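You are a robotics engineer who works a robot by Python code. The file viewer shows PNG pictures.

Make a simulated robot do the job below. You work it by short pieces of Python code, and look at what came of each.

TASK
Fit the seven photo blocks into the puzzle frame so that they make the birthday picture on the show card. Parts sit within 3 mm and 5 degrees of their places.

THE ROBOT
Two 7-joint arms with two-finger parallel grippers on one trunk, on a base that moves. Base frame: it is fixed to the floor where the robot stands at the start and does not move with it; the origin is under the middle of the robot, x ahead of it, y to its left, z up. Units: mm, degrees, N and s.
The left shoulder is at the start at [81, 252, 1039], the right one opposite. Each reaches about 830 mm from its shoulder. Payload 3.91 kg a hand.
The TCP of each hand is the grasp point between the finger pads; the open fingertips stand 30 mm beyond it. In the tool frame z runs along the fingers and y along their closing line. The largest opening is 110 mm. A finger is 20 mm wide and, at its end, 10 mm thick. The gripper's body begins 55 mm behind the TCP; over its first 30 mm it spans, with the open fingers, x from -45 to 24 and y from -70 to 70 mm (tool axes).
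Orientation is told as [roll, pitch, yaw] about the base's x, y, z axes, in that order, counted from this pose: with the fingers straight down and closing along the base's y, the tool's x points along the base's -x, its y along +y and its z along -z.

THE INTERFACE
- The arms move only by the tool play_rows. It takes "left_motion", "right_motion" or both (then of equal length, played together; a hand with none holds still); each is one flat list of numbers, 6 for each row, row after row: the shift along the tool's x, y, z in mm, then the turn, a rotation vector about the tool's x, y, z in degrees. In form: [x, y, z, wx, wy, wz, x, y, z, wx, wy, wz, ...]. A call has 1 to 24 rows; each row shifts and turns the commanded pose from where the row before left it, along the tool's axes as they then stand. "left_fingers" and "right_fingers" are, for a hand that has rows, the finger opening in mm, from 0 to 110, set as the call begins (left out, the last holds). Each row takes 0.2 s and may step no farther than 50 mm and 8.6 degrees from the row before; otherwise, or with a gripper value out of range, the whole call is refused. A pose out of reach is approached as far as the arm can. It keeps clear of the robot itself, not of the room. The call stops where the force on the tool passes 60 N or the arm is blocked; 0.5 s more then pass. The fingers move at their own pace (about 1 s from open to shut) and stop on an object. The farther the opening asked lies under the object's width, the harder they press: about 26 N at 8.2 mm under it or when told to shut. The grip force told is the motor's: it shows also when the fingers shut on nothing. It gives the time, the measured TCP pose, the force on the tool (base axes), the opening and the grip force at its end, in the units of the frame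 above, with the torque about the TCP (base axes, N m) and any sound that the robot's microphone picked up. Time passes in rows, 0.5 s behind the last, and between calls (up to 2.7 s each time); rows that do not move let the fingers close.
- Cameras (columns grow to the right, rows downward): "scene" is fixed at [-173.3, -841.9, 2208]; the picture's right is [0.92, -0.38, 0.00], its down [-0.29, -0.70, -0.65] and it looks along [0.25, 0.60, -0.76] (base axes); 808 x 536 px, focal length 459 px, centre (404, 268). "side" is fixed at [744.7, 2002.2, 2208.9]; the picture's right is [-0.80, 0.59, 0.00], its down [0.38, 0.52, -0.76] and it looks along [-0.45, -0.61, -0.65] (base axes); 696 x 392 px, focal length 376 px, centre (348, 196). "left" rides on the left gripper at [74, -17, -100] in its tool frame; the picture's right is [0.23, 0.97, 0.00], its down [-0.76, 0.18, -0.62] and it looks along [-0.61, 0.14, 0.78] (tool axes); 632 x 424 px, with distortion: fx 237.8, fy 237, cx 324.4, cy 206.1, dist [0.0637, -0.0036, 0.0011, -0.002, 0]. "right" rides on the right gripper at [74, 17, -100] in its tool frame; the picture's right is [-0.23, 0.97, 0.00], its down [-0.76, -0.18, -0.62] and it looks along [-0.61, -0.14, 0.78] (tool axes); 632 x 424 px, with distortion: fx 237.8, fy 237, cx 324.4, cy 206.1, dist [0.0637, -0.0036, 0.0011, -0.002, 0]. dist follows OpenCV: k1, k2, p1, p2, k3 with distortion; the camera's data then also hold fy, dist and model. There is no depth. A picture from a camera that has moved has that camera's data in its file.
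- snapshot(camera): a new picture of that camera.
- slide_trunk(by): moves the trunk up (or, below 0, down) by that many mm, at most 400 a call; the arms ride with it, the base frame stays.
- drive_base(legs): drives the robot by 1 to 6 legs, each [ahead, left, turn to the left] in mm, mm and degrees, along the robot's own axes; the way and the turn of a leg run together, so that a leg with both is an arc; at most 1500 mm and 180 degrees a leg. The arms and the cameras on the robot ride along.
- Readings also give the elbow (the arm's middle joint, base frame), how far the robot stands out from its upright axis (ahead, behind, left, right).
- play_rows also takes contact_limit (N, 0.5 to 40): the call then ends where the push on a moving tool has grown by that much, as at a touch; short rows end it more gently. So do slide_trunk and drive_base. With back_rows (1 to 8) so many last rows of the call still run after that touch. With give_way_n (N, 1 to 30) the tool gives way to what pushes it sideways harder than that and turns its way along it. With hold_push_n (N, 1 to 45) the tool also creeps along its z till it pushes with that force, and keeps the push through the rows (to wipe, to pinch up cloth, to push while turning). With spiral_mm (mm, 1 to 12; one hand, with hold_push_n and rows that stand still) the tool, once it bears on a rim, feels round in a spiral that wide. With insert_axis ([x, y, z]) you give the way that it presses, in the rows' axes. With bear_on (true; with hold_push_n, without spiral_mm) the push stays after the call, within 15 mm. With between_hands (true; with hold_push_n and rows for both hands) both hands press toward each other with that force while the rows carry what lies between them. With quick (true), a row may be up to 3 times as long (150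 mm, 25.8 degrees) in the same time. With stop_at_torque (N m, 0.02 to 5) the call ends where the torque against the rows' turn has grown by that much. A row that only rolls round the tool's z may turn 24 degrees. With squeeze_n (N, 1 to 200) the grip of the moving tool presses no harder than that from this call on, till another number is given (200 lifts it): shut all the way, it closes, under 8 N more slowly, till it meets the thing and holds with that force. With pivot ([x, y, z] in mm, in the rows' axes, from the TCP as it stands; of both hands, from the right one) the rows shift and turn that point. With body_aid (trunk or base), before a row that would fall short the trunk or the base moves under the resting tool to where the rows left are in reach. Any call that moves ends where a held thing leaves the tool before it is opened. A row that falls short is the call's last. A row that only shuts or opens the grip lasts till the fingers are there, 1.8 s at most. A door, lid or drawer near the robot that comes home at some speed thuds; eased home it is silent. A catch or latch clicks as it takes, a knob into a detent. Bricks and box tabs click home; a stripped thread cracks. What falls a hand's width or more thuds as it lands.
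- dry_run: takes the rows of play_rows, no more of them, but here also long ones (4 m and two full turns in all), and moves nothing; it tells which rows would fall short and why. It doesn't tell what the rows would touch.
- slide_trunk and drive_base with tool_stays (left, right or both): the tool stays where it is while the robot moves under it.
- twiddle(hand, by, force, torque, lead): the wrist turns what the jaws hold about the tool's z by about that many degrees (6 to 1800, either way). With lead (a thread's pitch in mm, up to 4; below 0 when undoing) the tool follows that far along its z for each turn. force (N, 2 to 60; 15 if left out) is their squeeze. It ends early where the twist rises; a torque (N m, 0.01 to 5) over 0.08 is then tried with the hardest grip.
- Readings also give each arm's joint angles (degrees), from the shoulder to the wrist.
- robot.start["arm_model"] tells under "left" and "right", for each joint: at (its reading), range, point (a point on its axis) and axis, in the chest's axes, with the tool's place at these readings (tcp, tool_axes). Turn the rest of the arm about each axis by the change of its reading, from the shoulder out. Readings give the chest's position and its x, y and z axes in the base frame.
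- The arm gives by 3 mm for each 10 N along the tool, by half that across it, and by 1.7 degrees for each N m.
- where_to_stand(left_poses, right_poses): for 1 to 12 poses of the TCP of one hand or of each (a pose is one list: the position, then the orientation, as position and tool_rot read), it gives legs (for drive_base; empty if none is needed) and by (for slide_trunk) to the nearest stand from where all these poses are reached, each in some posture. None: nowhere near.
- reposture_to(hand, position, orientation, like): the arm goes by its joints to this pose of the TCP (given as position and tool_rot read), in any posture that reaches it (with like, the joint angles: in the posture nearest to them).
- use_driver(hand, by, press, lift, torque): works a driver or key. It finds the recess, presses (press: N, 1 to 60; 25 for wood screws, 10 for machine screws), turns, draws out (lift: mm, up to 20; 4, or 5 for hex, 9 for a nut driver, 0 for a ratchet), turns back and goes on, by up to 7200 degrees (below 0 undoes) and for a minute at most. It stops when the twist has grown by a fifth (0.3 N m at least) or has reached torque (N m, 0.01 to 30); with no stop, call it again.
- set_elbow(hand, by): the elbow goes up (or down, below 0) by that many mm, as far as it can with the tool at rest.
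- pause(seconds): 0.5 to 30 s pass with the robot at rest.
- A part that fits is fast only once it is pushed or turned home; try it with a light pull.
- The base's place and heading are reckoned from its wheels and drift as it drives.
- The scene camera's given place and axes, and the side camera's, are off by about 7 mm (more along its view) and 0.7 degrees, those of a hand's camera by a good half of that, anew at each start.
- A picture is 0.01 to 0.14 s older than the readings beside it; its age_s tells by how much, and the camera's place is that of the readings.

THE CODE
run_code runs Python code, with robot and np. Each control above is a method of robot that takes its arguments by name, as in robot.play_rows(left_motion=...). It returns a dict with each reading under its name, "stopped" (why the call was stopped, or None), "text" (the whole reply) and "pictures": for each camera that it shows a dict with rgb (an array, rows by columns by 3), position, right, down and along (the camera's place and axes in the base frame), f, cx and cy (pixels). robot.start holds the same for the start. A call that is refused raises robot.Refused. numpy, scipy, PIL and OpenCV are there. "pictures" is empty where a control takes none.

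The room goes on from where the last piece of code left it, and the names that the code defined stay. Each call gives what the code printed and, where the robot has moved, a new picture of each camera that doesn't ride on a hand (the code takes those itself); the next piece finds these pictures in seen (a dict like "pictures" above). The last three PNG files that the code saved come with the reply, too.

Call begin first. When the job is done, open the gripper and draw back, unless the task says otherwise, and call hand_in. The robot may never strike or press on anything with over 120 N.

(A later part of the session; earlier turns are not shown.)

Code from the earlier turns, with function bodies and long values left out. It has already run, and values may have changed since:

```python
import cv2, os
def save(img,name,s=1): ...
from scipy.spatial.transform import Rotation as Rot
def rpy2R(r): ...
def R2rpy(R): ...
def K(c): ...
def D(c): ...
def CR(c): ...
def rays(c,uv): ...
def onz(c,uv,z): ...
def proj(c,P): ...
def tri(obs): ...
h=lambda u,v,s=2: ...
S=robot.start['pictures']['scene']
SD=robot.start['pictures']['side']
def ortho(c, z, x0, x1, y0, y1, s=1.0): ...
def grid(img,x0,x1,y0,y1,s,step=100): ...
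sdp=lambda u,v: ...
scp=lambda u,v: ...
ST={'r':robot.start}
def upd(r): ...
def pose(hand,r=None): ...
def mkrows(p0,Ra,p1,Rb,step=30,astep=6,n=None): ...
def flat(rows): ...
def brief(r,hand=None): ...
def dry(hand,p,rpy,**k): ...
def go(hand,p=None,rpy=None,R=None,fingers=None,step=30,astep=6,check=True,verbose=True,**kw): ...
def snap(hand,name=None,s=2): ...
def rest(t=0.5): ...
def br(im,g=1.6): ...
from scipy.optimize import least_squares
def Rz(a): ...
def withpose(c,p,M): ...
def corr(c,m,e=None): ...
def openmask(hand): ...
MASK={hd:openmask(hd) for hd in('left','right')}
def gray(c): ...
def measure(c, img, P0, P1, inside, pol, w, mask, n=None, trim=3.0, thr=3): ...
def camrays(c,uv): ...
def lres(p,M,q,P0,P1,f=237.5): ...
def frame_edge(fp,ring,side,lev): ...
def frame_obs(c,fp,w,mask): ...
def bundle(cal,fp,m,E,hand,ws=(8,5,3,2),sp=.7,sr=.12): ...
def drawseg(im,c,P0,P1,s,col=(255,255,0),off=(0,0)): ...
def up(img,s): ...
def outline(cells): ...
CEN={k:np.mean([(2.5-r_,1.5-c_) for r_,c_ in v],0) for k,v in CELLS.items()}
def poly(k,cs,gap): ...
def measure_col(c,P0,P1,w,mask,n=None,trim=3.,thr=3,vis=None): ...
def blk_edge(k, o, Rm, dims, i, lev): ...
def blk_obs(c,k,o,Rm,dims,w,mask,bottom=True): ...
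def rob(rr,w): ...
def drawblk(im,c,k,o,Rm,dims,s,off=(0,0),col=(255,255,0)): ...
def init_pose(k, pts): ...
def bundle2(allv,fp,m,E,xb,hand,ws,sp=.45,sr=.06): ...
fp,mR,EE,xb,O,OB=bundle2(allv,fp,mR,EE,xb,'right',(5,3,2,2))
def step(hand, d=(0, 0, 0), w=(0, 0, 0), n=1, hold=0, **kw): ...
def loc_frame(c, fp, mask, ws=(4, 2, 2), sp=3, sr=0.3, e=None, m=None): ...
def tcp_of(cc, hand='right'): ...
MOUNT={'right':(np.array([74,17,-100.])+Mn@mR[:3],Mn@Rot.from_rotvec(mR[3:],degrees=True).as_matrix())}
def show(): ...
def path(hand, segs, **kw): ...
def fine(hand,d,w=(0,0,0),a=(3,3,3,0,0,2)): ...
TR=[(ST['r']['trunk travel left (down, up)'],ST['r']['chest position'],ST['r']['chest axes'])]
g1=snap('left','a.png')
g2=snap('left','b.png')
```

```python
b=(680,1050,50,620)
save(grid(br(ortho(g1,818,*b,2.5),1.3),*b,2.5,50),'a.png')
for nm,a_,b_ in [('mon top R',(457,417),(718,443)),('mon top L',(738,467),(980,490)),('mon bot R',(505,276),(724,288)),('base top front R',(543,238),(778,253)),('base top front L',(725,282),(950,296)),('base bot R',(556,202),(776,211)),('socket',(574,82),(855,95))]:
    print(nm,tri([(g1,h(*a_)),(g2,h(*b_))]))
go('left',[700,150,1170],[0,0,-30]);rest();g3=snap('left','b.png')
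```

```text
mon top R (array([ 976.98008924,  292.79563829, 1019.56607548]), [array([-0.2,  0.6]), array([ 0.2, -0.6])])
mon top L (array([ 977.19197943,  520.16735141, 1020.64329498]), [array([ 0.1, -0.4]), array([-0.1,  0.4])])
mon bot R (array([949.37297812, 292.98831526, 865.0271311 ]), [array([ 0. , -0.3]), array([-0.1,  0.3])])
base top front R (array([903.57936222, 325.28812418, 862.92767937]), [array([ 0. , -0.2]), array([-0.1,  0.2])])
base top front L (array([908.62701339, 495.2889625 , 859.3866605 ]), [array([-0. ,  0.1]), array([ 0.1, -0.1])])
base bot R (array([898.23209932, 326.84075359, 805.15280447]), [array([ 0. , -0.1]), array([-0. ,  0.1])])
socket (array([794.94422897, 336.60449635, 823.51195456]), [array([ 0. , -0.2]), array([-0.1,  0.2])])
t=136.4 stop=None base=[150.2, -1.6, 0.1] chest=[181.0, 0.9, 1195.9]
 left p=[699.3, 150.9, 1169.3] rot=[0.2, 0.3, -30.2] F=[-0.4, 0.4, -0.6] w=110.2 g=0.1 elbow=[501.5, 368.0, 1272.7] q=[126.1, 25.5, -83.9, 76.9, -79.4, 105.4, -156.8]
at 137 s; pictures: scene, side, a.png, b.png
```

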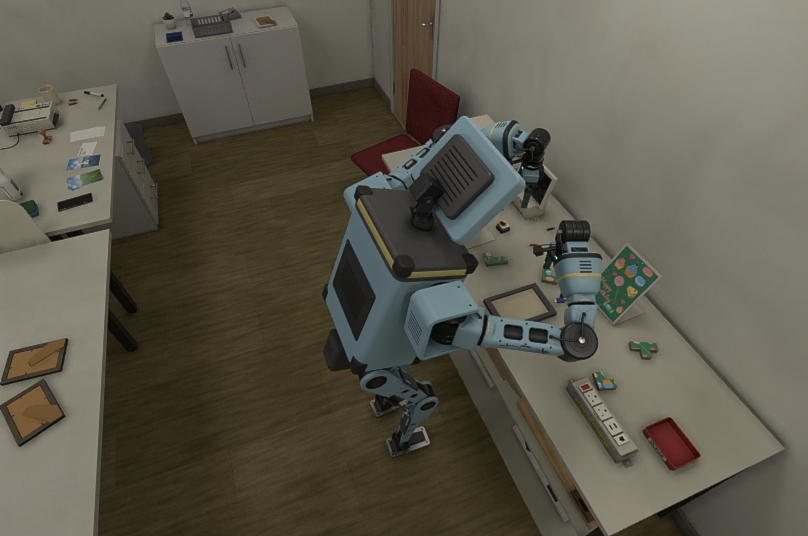

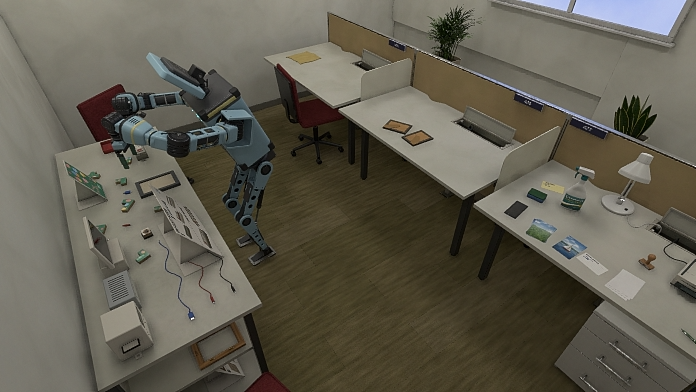

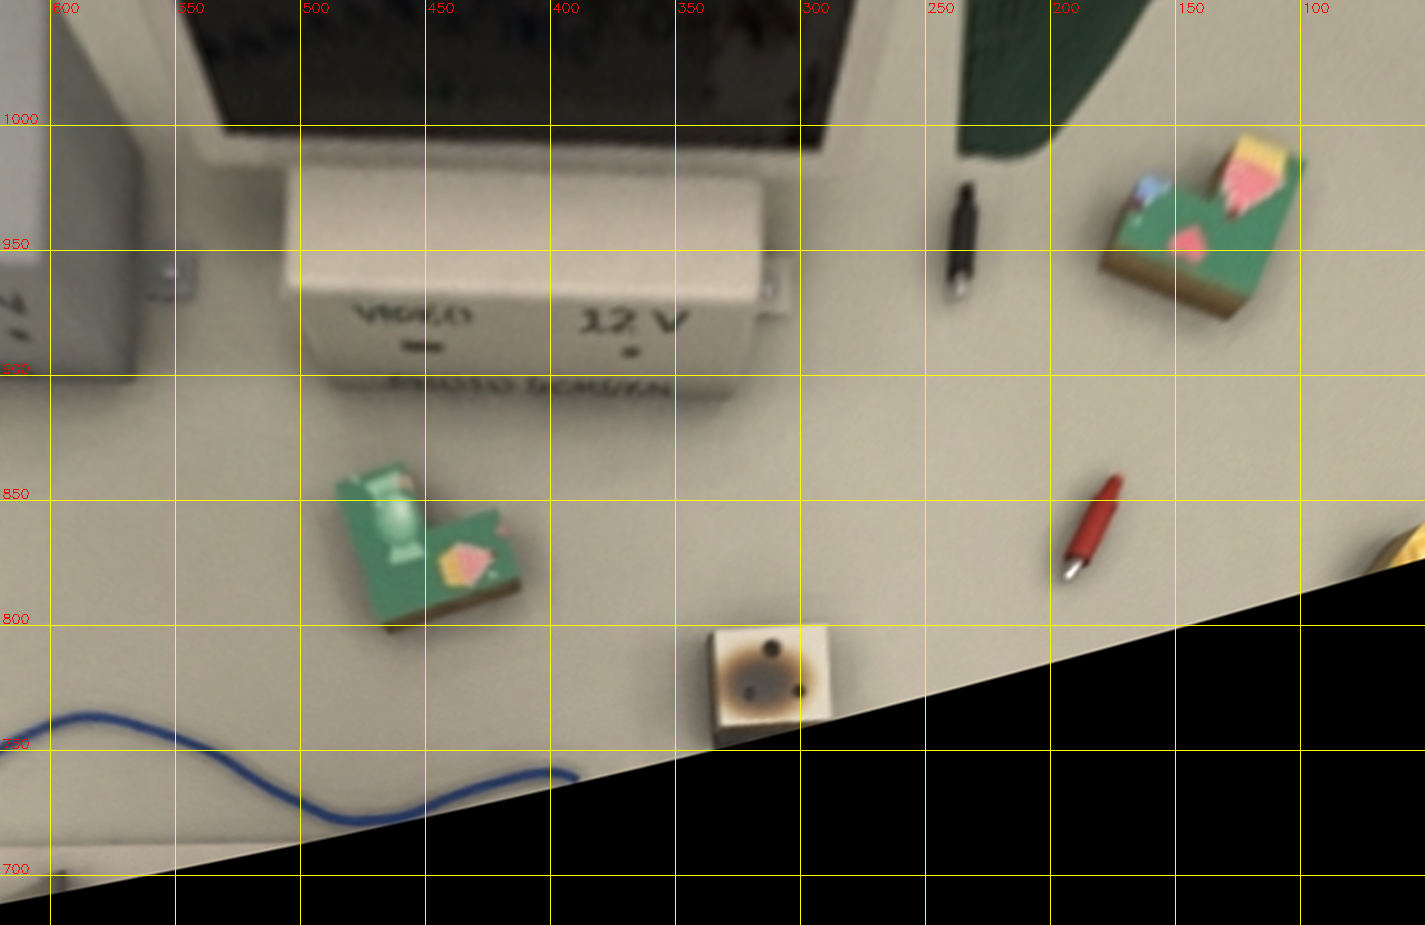

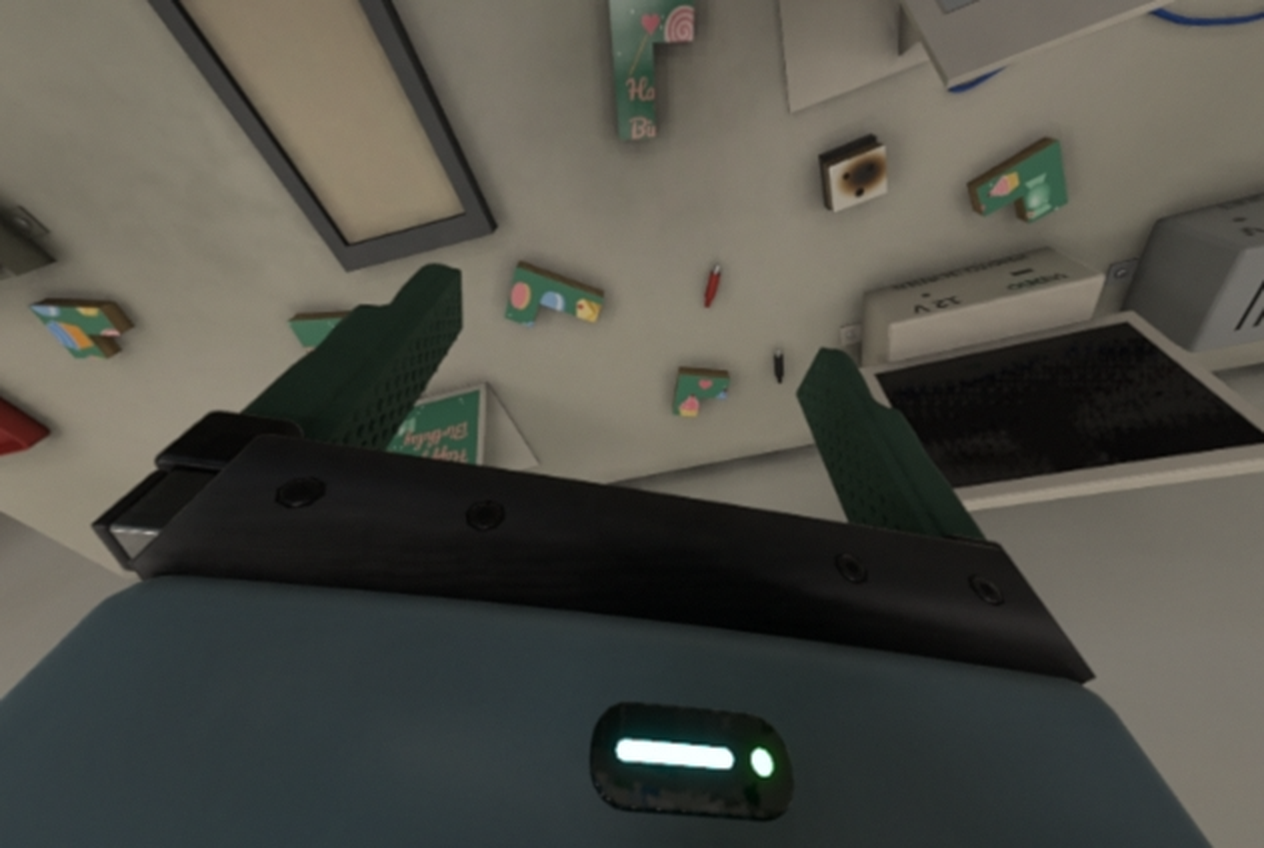

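```python
print('card corner',tri([(g3,h(945,88)),(S,scp(268,220)),(SD,sdp(545,370))]))
go('left',[600,250,1190],[0,-15,0],verbose=False)
go('left',[450,330,1180],[0,-15,10])
r=upd(robot.slide_trunk(by=-140));brief(r)
go('right',[735,30,960],[0,0,-60]);print(ST['r']['stands out'])
```

```text
card corner (array([ 671.45990265,  270.04836945, 1071.11376228]), [array([10.2, -7.8]), array([1.2, 1. ]), array([-0.1, -0.2])])
t=140.2 stop=None base=[150.2, -1.6, 0.1] chest=[179.6, 0.7, 1198.1]
 left p=[450.6, 328.9, 1183.9] rot=[0.3, -15.0, 9.7] F=[0.2, -0.4, 1.2] w=110.2 g=0.1 elbow=[280.1, 572.5, 1239.0] q=[133.9, 78.6, -71.3, 140.0, -68.9, 108.1, -106.3]
t=142.5 stop=None base=[150.2, -1.6, 0.1] chest=[214.1, 0.4, 1056.3]
 left p=[450.8, 331.2, 1041.9] rot=[0.0, -14.6, 9.7] F=[-0.3, -1.1, 0.0] w=110.2 g=0.1 elbow=[320.5, 572.7, 1072.0] q=[123.2, 77.7, -40.5, 143.2, -63.0, 115.1, -101.0]
 right p=[621.9, -179.2, 960.7] rot=[-0.1, 0.1, -10.1] F=[0.1, -0.4, 0.6] w=110.1 g=0.0 elbow=[508.7, -432.1, 1017.1] q=[114.9, 37.9, -60.4, 111.3, -87.1, 115.3, -97.4]
t=144.8 stop=None base=[150.2, -1.6, 0.1] chest=[214.1, 0.7, 1061.1]
 right p=[734.3, 28.9, 959.0] rot=[-0.3, 0.1, -60.2] F=[-1.0, 0.6, 0.9] w=110.1 g=0.1 elbow=[558.2, -221.1, 1097.0] q=[130.8, -0.1, -83.9, 59.6, -86.1, 99.2, -59.3]
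[649.0, 314.0, 645.0, 307.0]
at 145 s; pictures: scene, side
```

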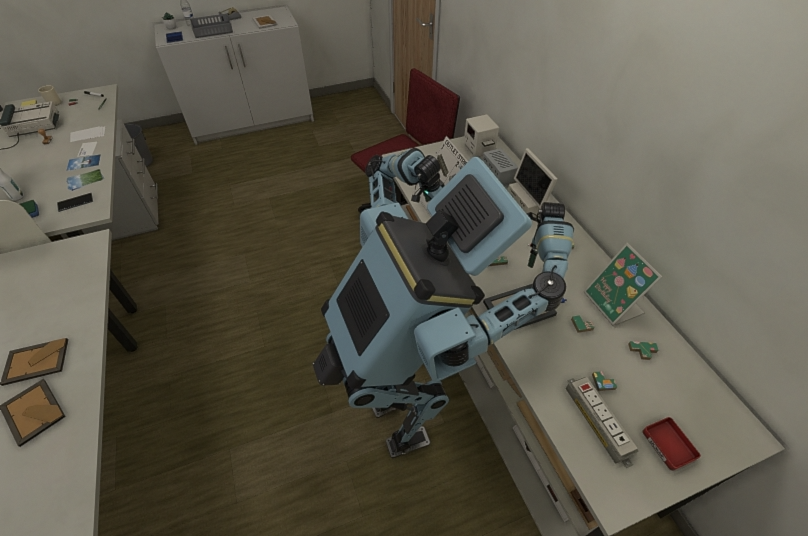

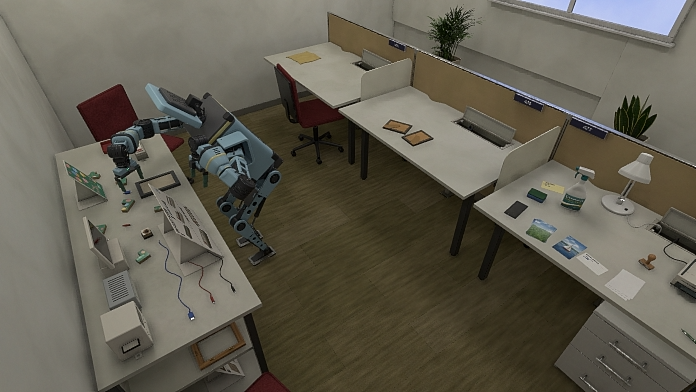

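```python
r=upd(robot.drive_base(legs=[[0,120,0]],tool_stays='right'));brief(r)
r=upd(robot.drive_base(legs=[[0,0,55]],tool_stays='right'));brief(r);print(r['stands out'])
```

```text
t=147.8 stop=None base=[151.7, 120.1, -0.2] chest=[212.9, 123.6, 1061.3]
 left p=[451.8, 453.4, 1041.3] rot=[0.0, -14.5, 9.6] F=[-1.2, 0.1, 0.3] w=110.2 g=0.0 elbow=[319.8, 696.1, 1066.3] q=[119.1, 77.6, -37.4, 143.7, -63.8, 115.2, -101.1]
 right p=[733.3, 29.8, 961.0] rot=[0.0, 0.1, -60.2] F=[0.9, -0.1, 0.4] w=110.1 g=0.0 elbow=[551.9, -210.6, 1093.5] q=[129.6, 19.4, -82.8, 77.1, -85.8, 100.5, -61.5]
t=156.0 stop=None base=[147.0, 123.1, 56.5] chest=[185.5, 174.9, 1058.8]
 left p=[43.5, 556.7, 1043.0] rot=[0.0, -14.6, 65.9] F=[-0.8, 0.8, -0.1] w=110.2 g=0.1 elbow=[-231.4, 582.3, 1066.7] q=[121.3, 77.7, -39.2, 143.4, -63.4, 115.1, -101.2]
 right p=[735.5, 43.1, 960.7] rot=[0.1, 0.1, -58.5] F=[0.2, -0.4, -0.4] w=110.1 g=0.2 elbow=[606.4, -215.8, 1043.7] q=[131.1, 113.8, -75.2, 125.7, -79.4, 109.7, -51.9]
[367.0, 314.0, 645.0, 630.0]
at 156 s; pictures: scene, side
```

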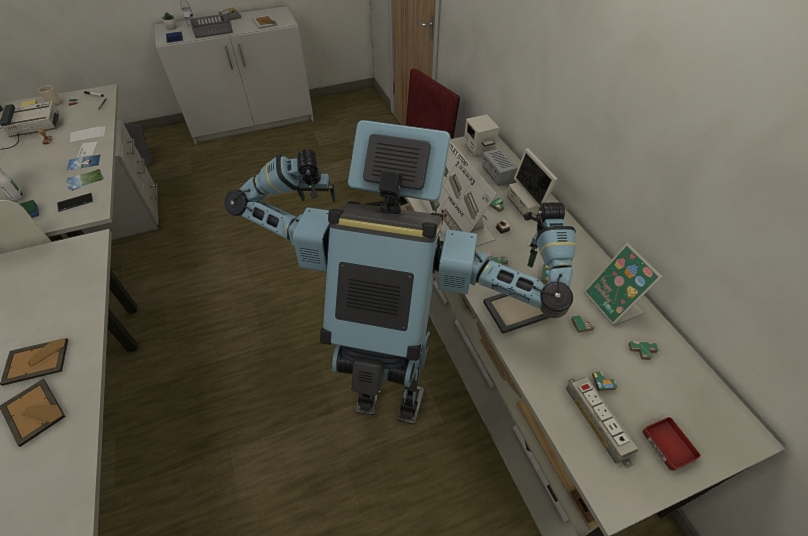

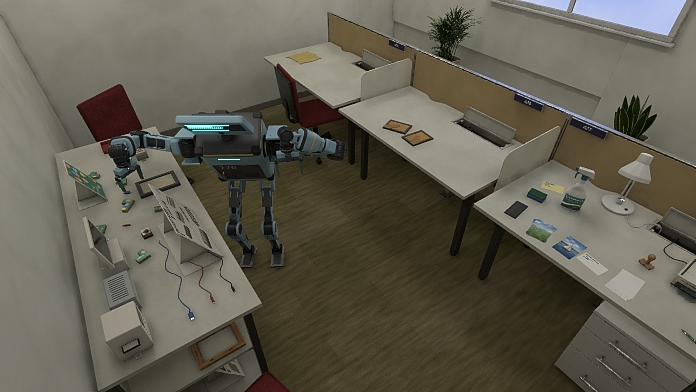

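```python
def segdist(a,b,P):
    a=np.array(a,float);b=np.array(b,float);t=np.clip((P-a)@(b-a)/((b-a)@(b-a)),0,1)
    return np.linalg.norm(P-(a+t[:,None]*(b-a)),axis=1).min()
def quad(a,b,c_,n=20):
    a,b,c_=map(lambda v:np.array(v,float),(a,b,c_));u,v=np.meshgrid(np.linspace(0,1,n),np.linspace(0,1,n))
    return a+u.reshape(-1,1)*(b-a)+v.reshape(-1,1)*(c_-a)
OBS={'outlet':quad((672,268,1070),(665,682,1070),(520,268,800)),'monitor':quad((977,290,1030),(977,523,1030),(949,290,865)),'show':quad((988,-272,1040),(988,-104,1040),(883,-272,805))}
def clear(hand):
    r=ST['r'];p,Rm=pose(hand);W=p-190*Rm[:,2];El=np.array(r[hand+'_elbow'])
    Sx=np.array(r['chest position'])+np.array(r['chest axes']).T@[20,252 if hand=='left' else -252,0]
    print(' axis distances (upper, fore, hand):',{k:[int(segdist(*s,P)) for s in((Sx,El),(El,W),(W,p))] for k,P in OBS.items()})
r=upd(robot.drive_base(legs=[[65,-17,0]]));brief(r,'right');clear('right')
go('right',[820,230,950],[0,0,-72]);clear('right');rest();c=snap('right','a.png')
b=(680,1050,50,620)
save(grid(br(ortho(corr(c,mR),818,*b,2),1.3),*b,2,50),'b.png')
```

```text
t=157.5 stop=None base=[202.6, 166.7, 56.3] chest=[237.1, 220.2, 1058.7]
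 right p=[786.8, 88.2, 960.5] rot=[0.2, 0.1, -58.5] F=[0.0, -0.1, -0.7] w=110.1 g=0.1 elbow=[660.0, -168.5, 1040.7] q=[131.1, 113.8, -75.2, 125.7, -79.4, 109.7, -51.9]
 axis distances (upper, fore, hand): {'outlet': [248, 228, 213], 'monitor': [528, 303, 267], 'show': [299, 271, 244]}
t=159.0 stop=None base=[202.9, 166.9, 56.3] chest=[236.4, 220.3, 1058.1]
 right p=[819.1, 229.5, 948.5] rot=[-0.3, 0.0, -71.9] F=[-0.3, 0.5, -0.3] w=110.1 g=0.1 elbow=[751.0, -59.7, 1054.8] q=[118.3, 88.5, -68.7, 113.9, -82.9, 105.4, -25.5]
 axis distances (upper, fore, hand): {'outlet': [240, 166, 152], 'monitor': [416, 200, 154], 'show': [226, 226, 353]}
at 159 s; pictures: scene, side, a.png, b.png
```

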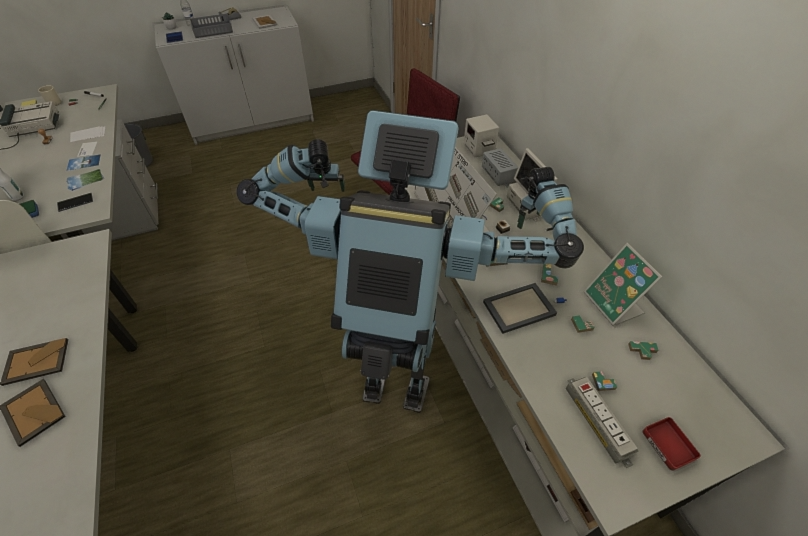

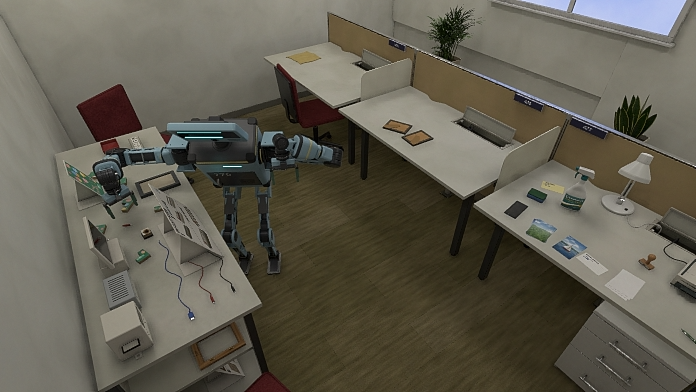

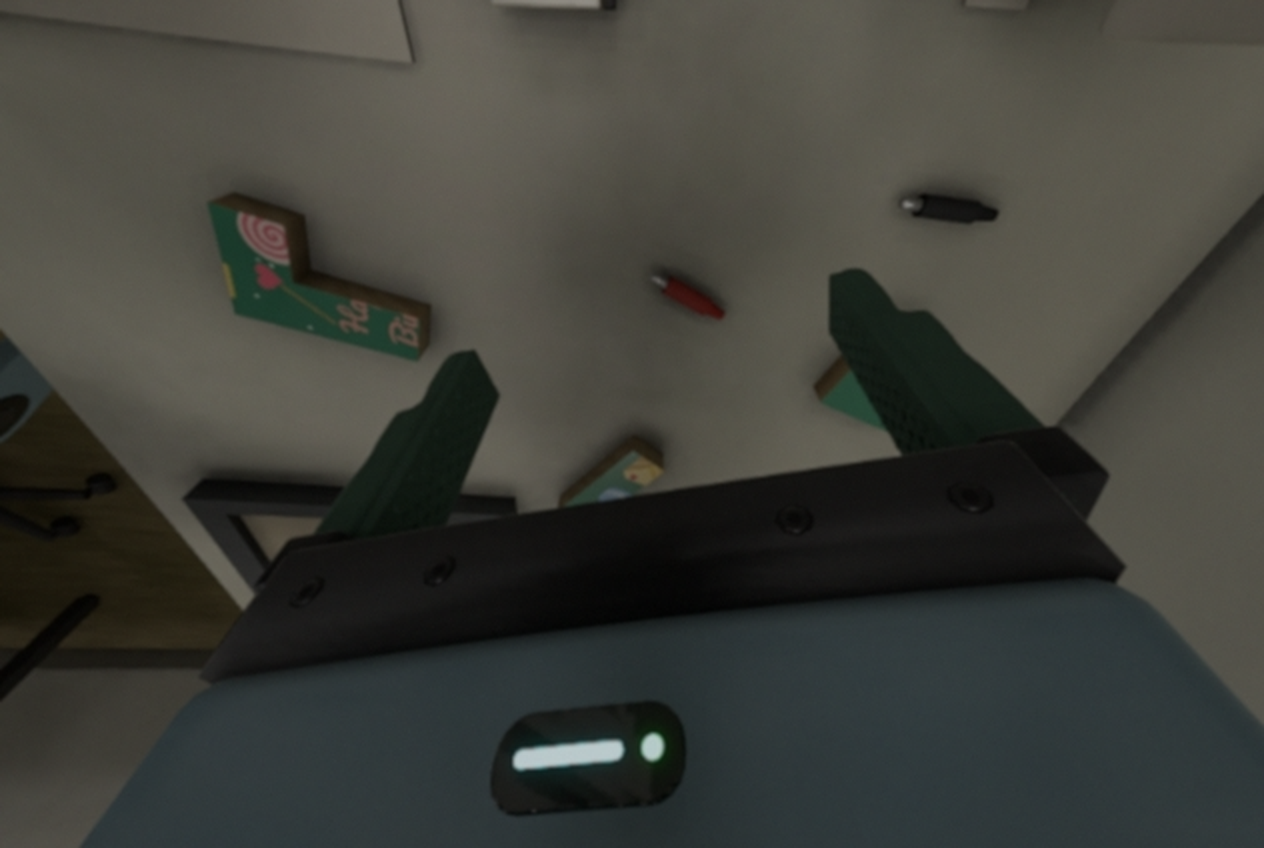

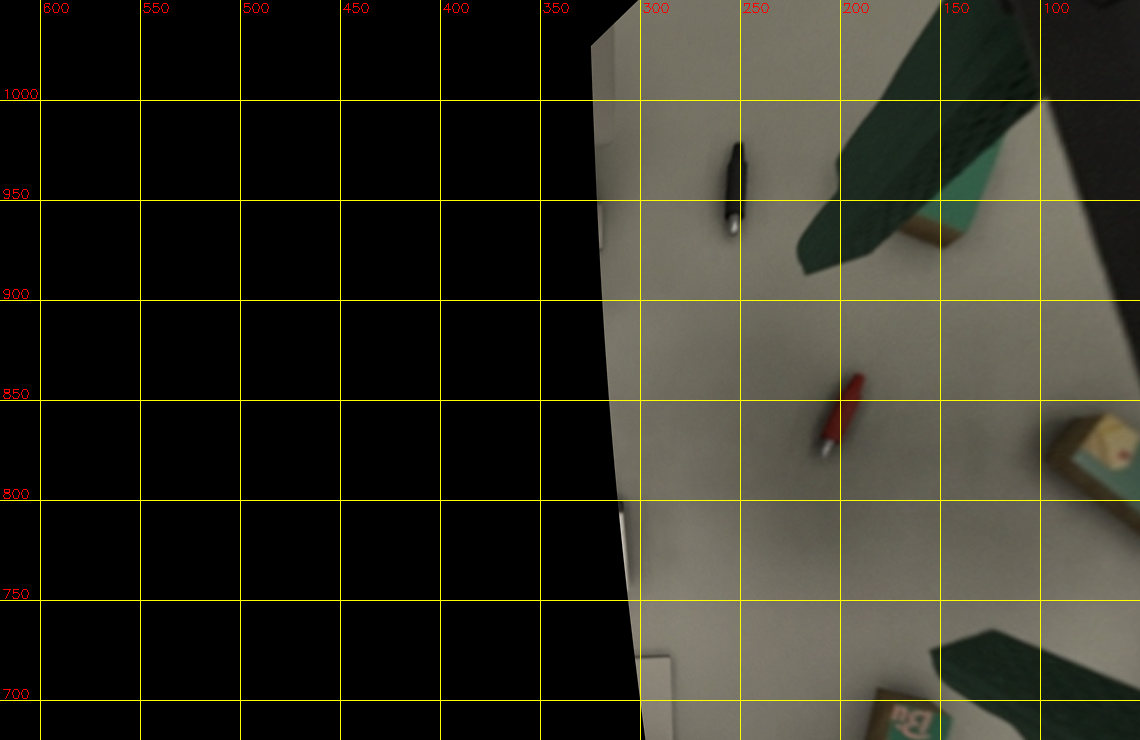

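```python
for k in OBS: OBS[k]=OBS[k]+[0,17,0]
go('right',[826,360,930],[0,0,-72],step=15,fingers=70,contact_limit=12);clear('right')
go('right',[824,465,895],[0,0,-72],step=15,contact_limit=12);clear('right');rest();c=snap('right','a.png')
b=(760,900,390,530)
save(grid(br(ortho(corr(c,mR),818.5,*b,5),1.3),*b,5,20),'b.png')
```

```text
t=165.2 stop=None base=[202.9, 166.9, 56.3] chest=[236.2, 221.2, 1061.2]
 right p=[829.2, 362.2, 929.8] rot=[-0.1, -0.3, -72.1] F=[-0.3, -0.3, -0.1] w=69.8 g=0.1 elbow=[787.3, 67.0, 1041.9] q=[117.2, 66.1, -70.6, 98.2, -90.3, 104.6, -19.9]
 axis distances (upper, fore, hand): {'outlet': [206, 146, 158], 'monitor': [305, 172, 129], 'show': [239, 239, 460]}
t=169.9 stop=None base=[202.9, 166.9, 56.3] chest=[236.2, 221.2, 1061.2]
 right p=[821.6, 464.2, 895.2] rot=[0.2, 0.2, -72.1] F=[-1.0, -0.2, -0.7] w=69.8 g=0.0 elbow=[780.4, 163.2, 1032.6] q=[115.9, 49.2, -72.7, 82.2, -96.4, 100.9, -19.9]
 axis distances (upper, fore, hand): {'outlet': [144, 125, 152], 'monitor': [241, 165, 130], 'show': [312, 312, 558]}
at 170 s; pictures: scene, side, a.png, b.png
```

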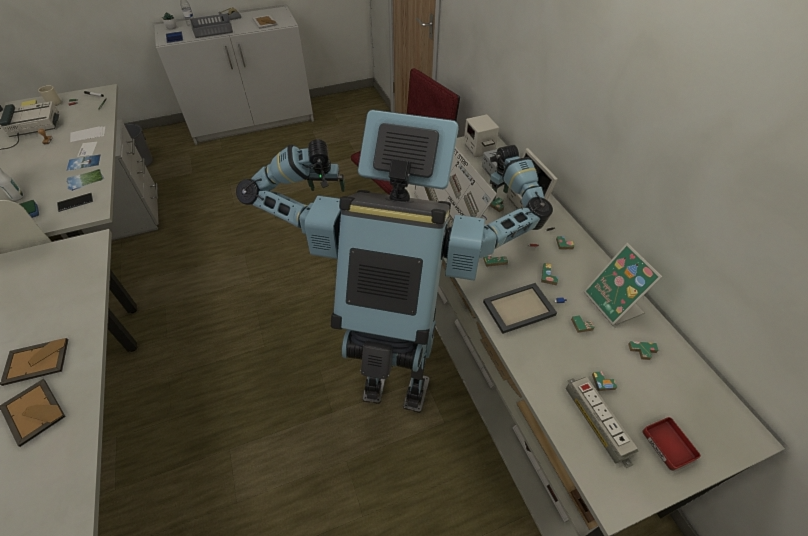

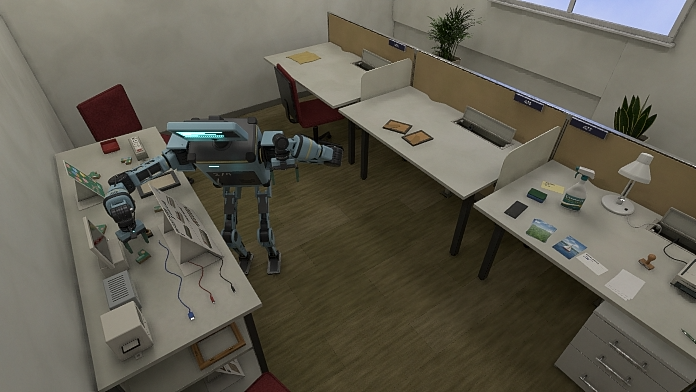

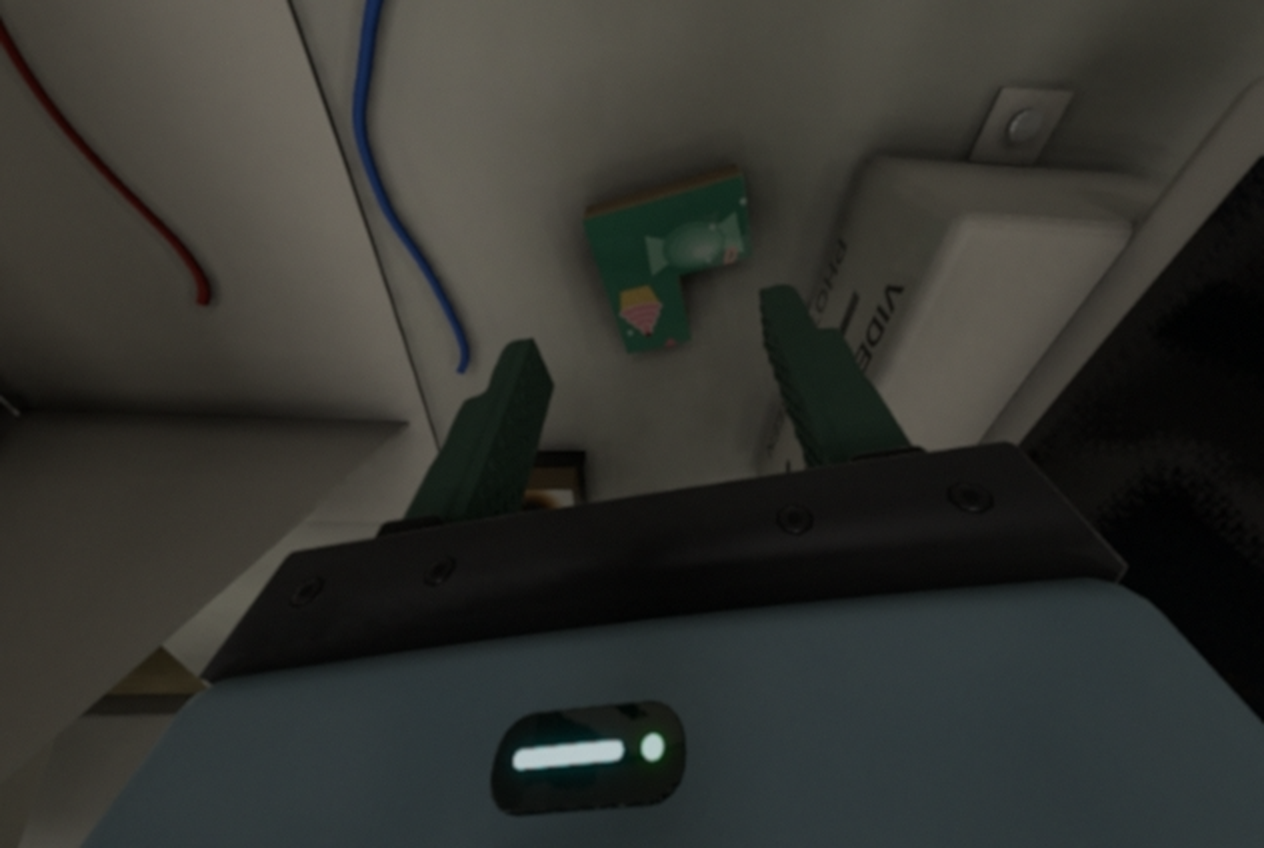

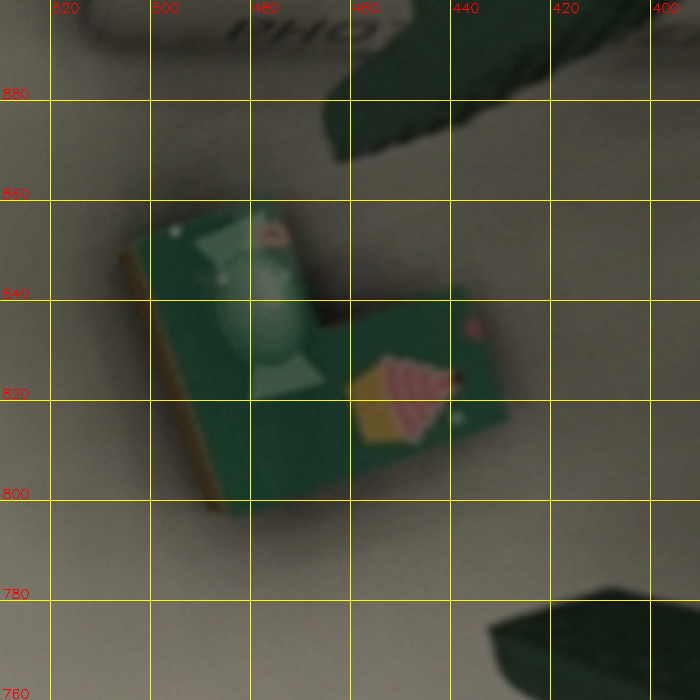

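```python
DIM=np.array([29.89,.19,17.44]);ZT=818.5
def toolcam(c):
    return withpose(c,MOUNT['right'][0].copy(),MOUNT['right'][1].copy())
def fmask(c,w=None,grow=1):
    w=c['width'] if w is None else w
    tc=toolcam(c);m=np.zeros((424,632),np.uint8)
    for sg in(1,-1):
        lv=[(30.5,10.5,10.5),(5,11,12),(2,11.5,18),(-60,14,26)]
        for (z0,x0,t0),(z1,x1,t1) in zip(lv[:-1],lv[1:]):
            P=[(sx*x,sg*(w/2+y),z) for z,x,t in((z0,x0,t0),(z1,x1,t1)) for sx in(1,-1) for y in(-.3,t)]
            cv2.fillConvexPoly(m,cv2.convexHull(np.int32(proj(tc,P)*8)),1,8,3)
    cv2.fillPoly(m,[np.int32(np.array([(0,848),(0,800),(190,680),(285,545),(1015,436),(1130,565),(1264,700),(1264,848)])/2)],1)
    if w>85: m|=MASK['right']
    return cv2.dilate(m,np.ones((2*grow+1,)*2,np.uint8))
def fit_block(cc,k,x0,z=ZT,ws=(6,3,2,2),mask=None,name=None,zs=.3,bottom=True):
    mask=fmask(cc,grow=2) if mask is None else mask
    x=np.r_[x0[:3],z];M=CR(cc)
    for w in ws:
        ob=blk_obs(cc,k,np.r_[x[:2],x[3]],Rz(x[2]),DIM,w,mask,bottom=bottom and w<=3)
        f=lambda x:np.concatenate([rob(lres(cc['position'],M,q,*blk_edge(k,np.r_[x[:2],x[3]],Rz(x[2]),DIM,*kk)[:2]),w)/.5 for kk,q,uv in ob]+[[(x[3]-z)/zs]])
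        s=least_squares(f,x);x=s.x
    print(k,'pose',np.round(x,2),'rms',round(np.sqrt(np.mean(s.fun**2))*.5,2),'n',len(s.fun))
    if name: save(ov(cc,k,np.r_[x[:2],x[3]],Rz(x[2]),ob,mask),name)
    return x
def ov(cc,k,o,Rm,ob,mask,half=110,s=4):
    u=np.int32(proj(cc,o)[0]-half);u=np.clip(u,0,[632-2*half,424-2*half])
    crop=cc['rgb'][u[1]:u[1]+2*half,u[0]:u[0]+2*half]
    im=up(br(crop,min(3,130/crop.mean())),s)
    mm=cv2.resize(mask[u[1]:u[1]+2*half,u[0]:u[0]+2*half],None,fx=s,fy=s,interpolation=cv2.INTER_NEAREST)
    cv2.drawContours(im,cv2.findContours(mm,cv2.RETR_LIST,cv2.CHAIN_APPROX_SIMPLE)[0],-1,(0,200,255),1)
    for kk,q,uv in ob:
        drawseg(im,cc,*blk_edge(k,o,Rm,DIM,*kk)[:2],s,off=u)
        for p in uv: cv2.circle(im,tuple(np.int32((p-u+.5)*s)),1,(255,0,0),-1)
    return im
x0=init_pose('G',[((-3,-2),(796,483)),((-1,-2),(815,428)),((-3,0),(851,503))])
xG=fit_block(corr(c,mR),'G',x0,name='a.png')
```

```text
G pose [827.57 468.4  -70.37 818.43] rms 0.38 n 90
at 170 s; pictures: a.png
```

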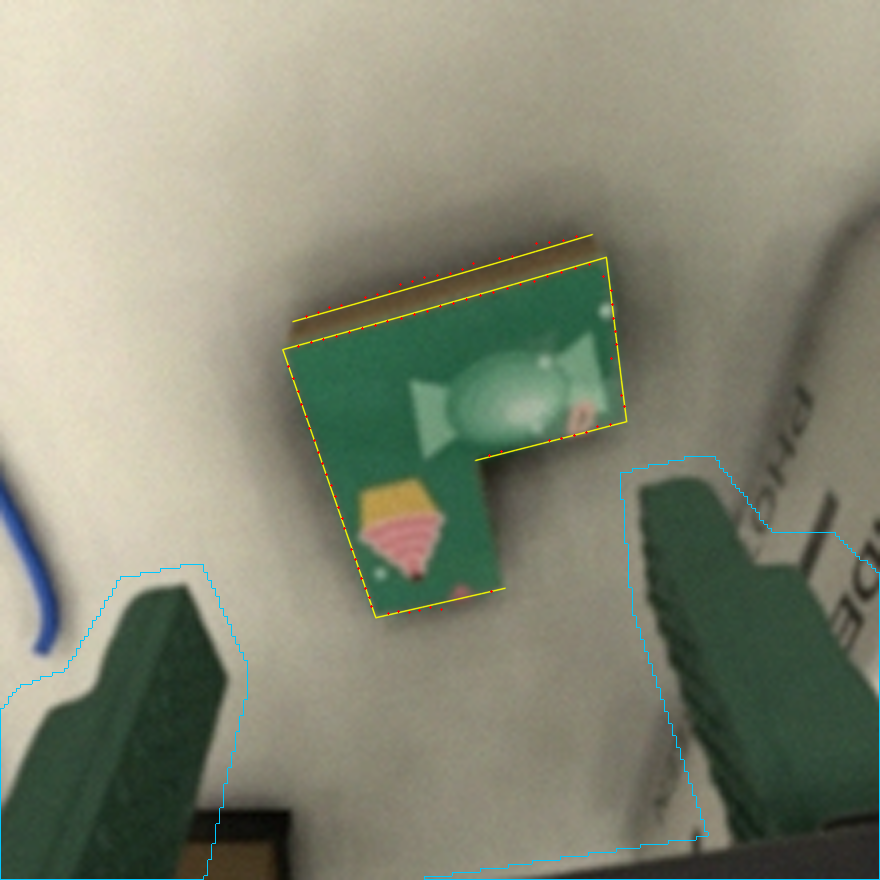

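```python
TIP=29.4
def gpt(k,r_,c_): return np.r_[(np.array([2.5-r_,1.5-c_])-CEN[k])*DIM[0],0]
def look():
    rest();c=snap('right');return corr(c,mR)
def rel_go(cc,p1,Rb,step_=15,astep=6,**kw):
    # move from the pose seen in cc to p1,Rb
    p0,Ra=tcp_of(cc);rows=mkrows(p0,Ra,np.array(p1,float),Rb,step_,astep)
    if 'fingers' in kw: kw['right_fingers']=kw.pop('fingers')
    d=robot.dry_run(right_motion=flat(rows))
    if 'every row is in reach' not in d['text']: raise RuntimeError(d['text'])
    r=upd(robot.play_rows(right_motion=flat(rows),**kw))
    if r['stopped']: print('STOP',r['stopped'][:100])
    return r
def grasp_pose(k,x,g,depth):
    # g=(row,col,yaw of the tool in block axes)
    p=np.r_[x[:2],x[3]]+Rz(x[2])@gpt(k,g[0],g[1]);p[2]+=TIP-depth
    return p,rpy2R([0,0,x[2]+g[2]])
def approach(k,x,g,depth,opening,cc,name='a.png'):
    p,Rg=grasp_pose(k,x,g,depth)
    rel_go(cc,p+[0,0,depth+12],Rg,fingers=opening,contact_limit=8)
    cc=look();x=fit_block(cc,k,x,zs=1.0,ws=(4,2,2))
    p,Rg=grasp_pose(k,x,g,depth)
    rel_go(cc,p,Rg,step_=4,contact_limit=4)
    cc=look();x=fit_block(cc,k,x,zs=1.0,ws=(4,2,2),name=name)
    p,Rg=grasp_pose(k,x,g,depth);p0,Ra=tcp_of(cc)
    print('error in tool axes',np.round(Ra.T@(p-p0),2),np.round(Rot.from_matrix(Ra.T@Rg).as_rotvec(degrees=True),2));brief(ST['r'],'right')
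    return cc,x
GR={'G':(5,2.5,0)}
cc,xG=approach('G',xG,GR['G'],8,76,corr(c,mR));clear('right')
```

```text
G pose [828.35 469.8  -70.82 817.99] rms 0.34 n 91
G pose [826.9  469.29 -70.73 817.32] rms 0.37 n 98
error in tool axes [-0.14 -0.49  0.46] [-0.25  0.16  0.13]
t=175.0 stop=None base=[202.9, 166.9, 56.3] chest=[236.2, 221.1, 1061.2]
 right p=[830.1, 480.4, 839.5] rot=[-0.2, -0.2, -70.6] F=[-0.5, -0.4, -0.3] w=75.7 g=0.1 elbow=[775.7, 177.8, 1006.7] q=[111.3, 46.1, -74.5, 76.9, -99.4, 95.3, -23.8]
 axis distances (upper, fore, hand): {'outlet': [135, 133, 166], 'monitor': [233, 144, 118], 'show': [320, 320, 570]}
at 175 s; pictures: scene, side, a.png
```

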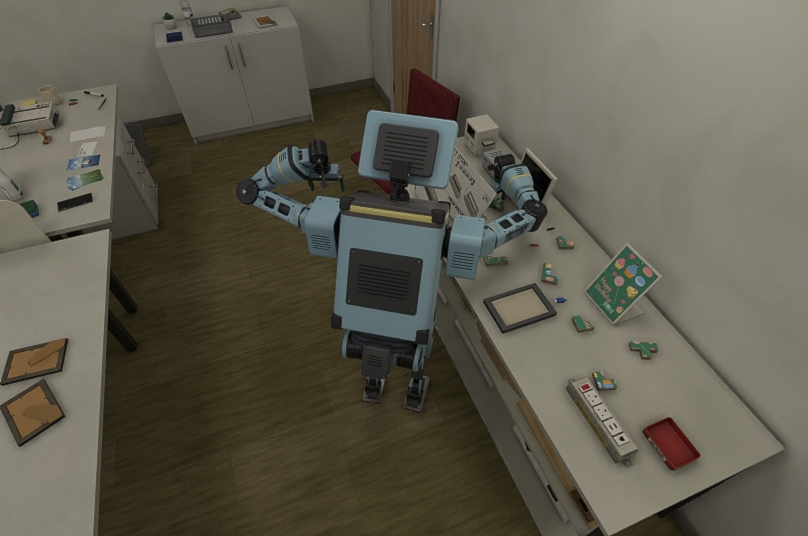

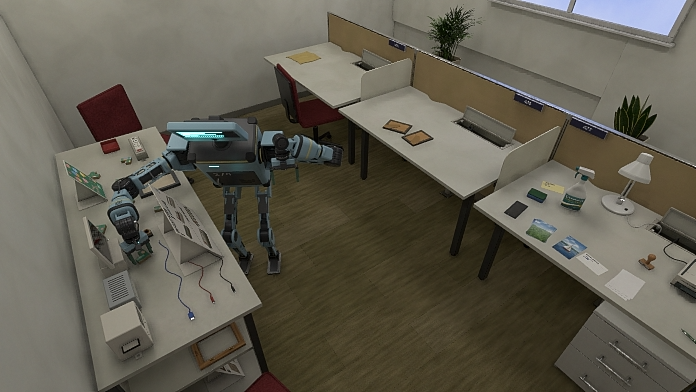

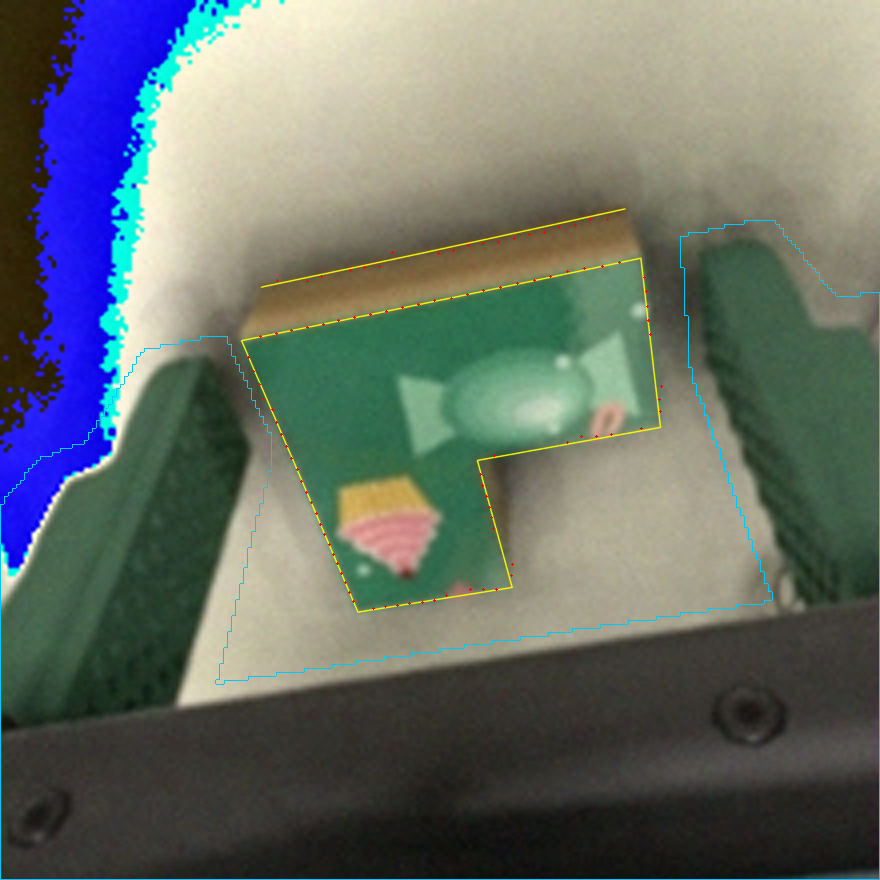

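```python
def br(im,g=1.6): return np.clip(im.astype(np.float32)*g,0,255).astype(np.uint8)
def grip(w,n=5,**kw):
    r=upd(robot.play_rows(right_motion=[0.]*6*n,right_fingers=w,**kw));print('width',r['right_width'],'grip',r['right_grasp_force'],'F',r.get('right_mean force'),r['stopped']);return r
def inhand(k,g,depth,name='a.png',init=None,nshots=2,ws=(5,3,2,2)):
    rest();cs_=[snap('right') for i in range(nshots)];c=dict(cs_[0]);c['rgb']=np.mean([q['rgb'] for q in cs_],0)
    tc=toolcam(c);M=CR(tc);mask=fmask(c,grow=0)
    if init is None:
        Rb0=rpy2R([0,0,g[2]]).T;o0=np.array([0,0,TIP-depth])-Rb0@gpt(k,g[0],g[1])
    else: o0,Rb0=init
    x=np.zeros(6);get=lambda x:(o0+x[:3],Rot.from_rotvec(x[3:],degrees=True).as_matrix()@Rb0)
    for w in ws:
        ob=blk_obs(tc,k,*get(x),DIM,w,mask,bottom=w<=3)
        f=lambda x:np.concatenate([rob(lres(tc['position'],M,q,*blk_edge(k,*get(x),DIM,*kk)[:2]),w)/.5 for kk,q,uv in ob]+[x[:3]/2,x[3:]/[.4,.5,1]])
        s=least_squares(f,x);x=s.x
    print('in hand off',np.round(x,2),'sd',np.round(np.sqrt(np.diag(np.linalg.inv(s.jac.T@s.jac))),2),'rms',round(np.sqrt(np.mean(s.fun**2))*.5,2),len(s.fun))
    if name: save(ov(tc,k,*get(x),ob,mask),name)
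    return get(x)
grip(48)
step('right',(0,0,10),n=3);step('right',(-3,-10,60),n=6);brief(ST['r'],'right')
HG=inhand('G',GR['G'],8)
```

```text
width 58.7 grip 26.3 F [-0.03, -0.32, -0.05] None
t=179.1 stop=None base=[202.8, 166.9, 56.3] chest=[236.3, 221.1, 1060.8]
 right p=[824.8, 471.2, 909.4] rot=[-0.2, -0.1, -70.6] F=[-0.2, -0.5, -0.6] w=58.7 g=25.9 elbow=[779.7, 170.8, 1040.2] q=[118.5, 47.7, -74.0, 79.4, -95.3, 102.1, -22.3]
in hand off [ 0.76 -0.09 -0.32  0.05  1.08 -0.12] sd [0.18 0.19 0.33 0.36 0.23 0.24] rms 0.2 91
at 180 s; pictures: scene, side, a.png
```

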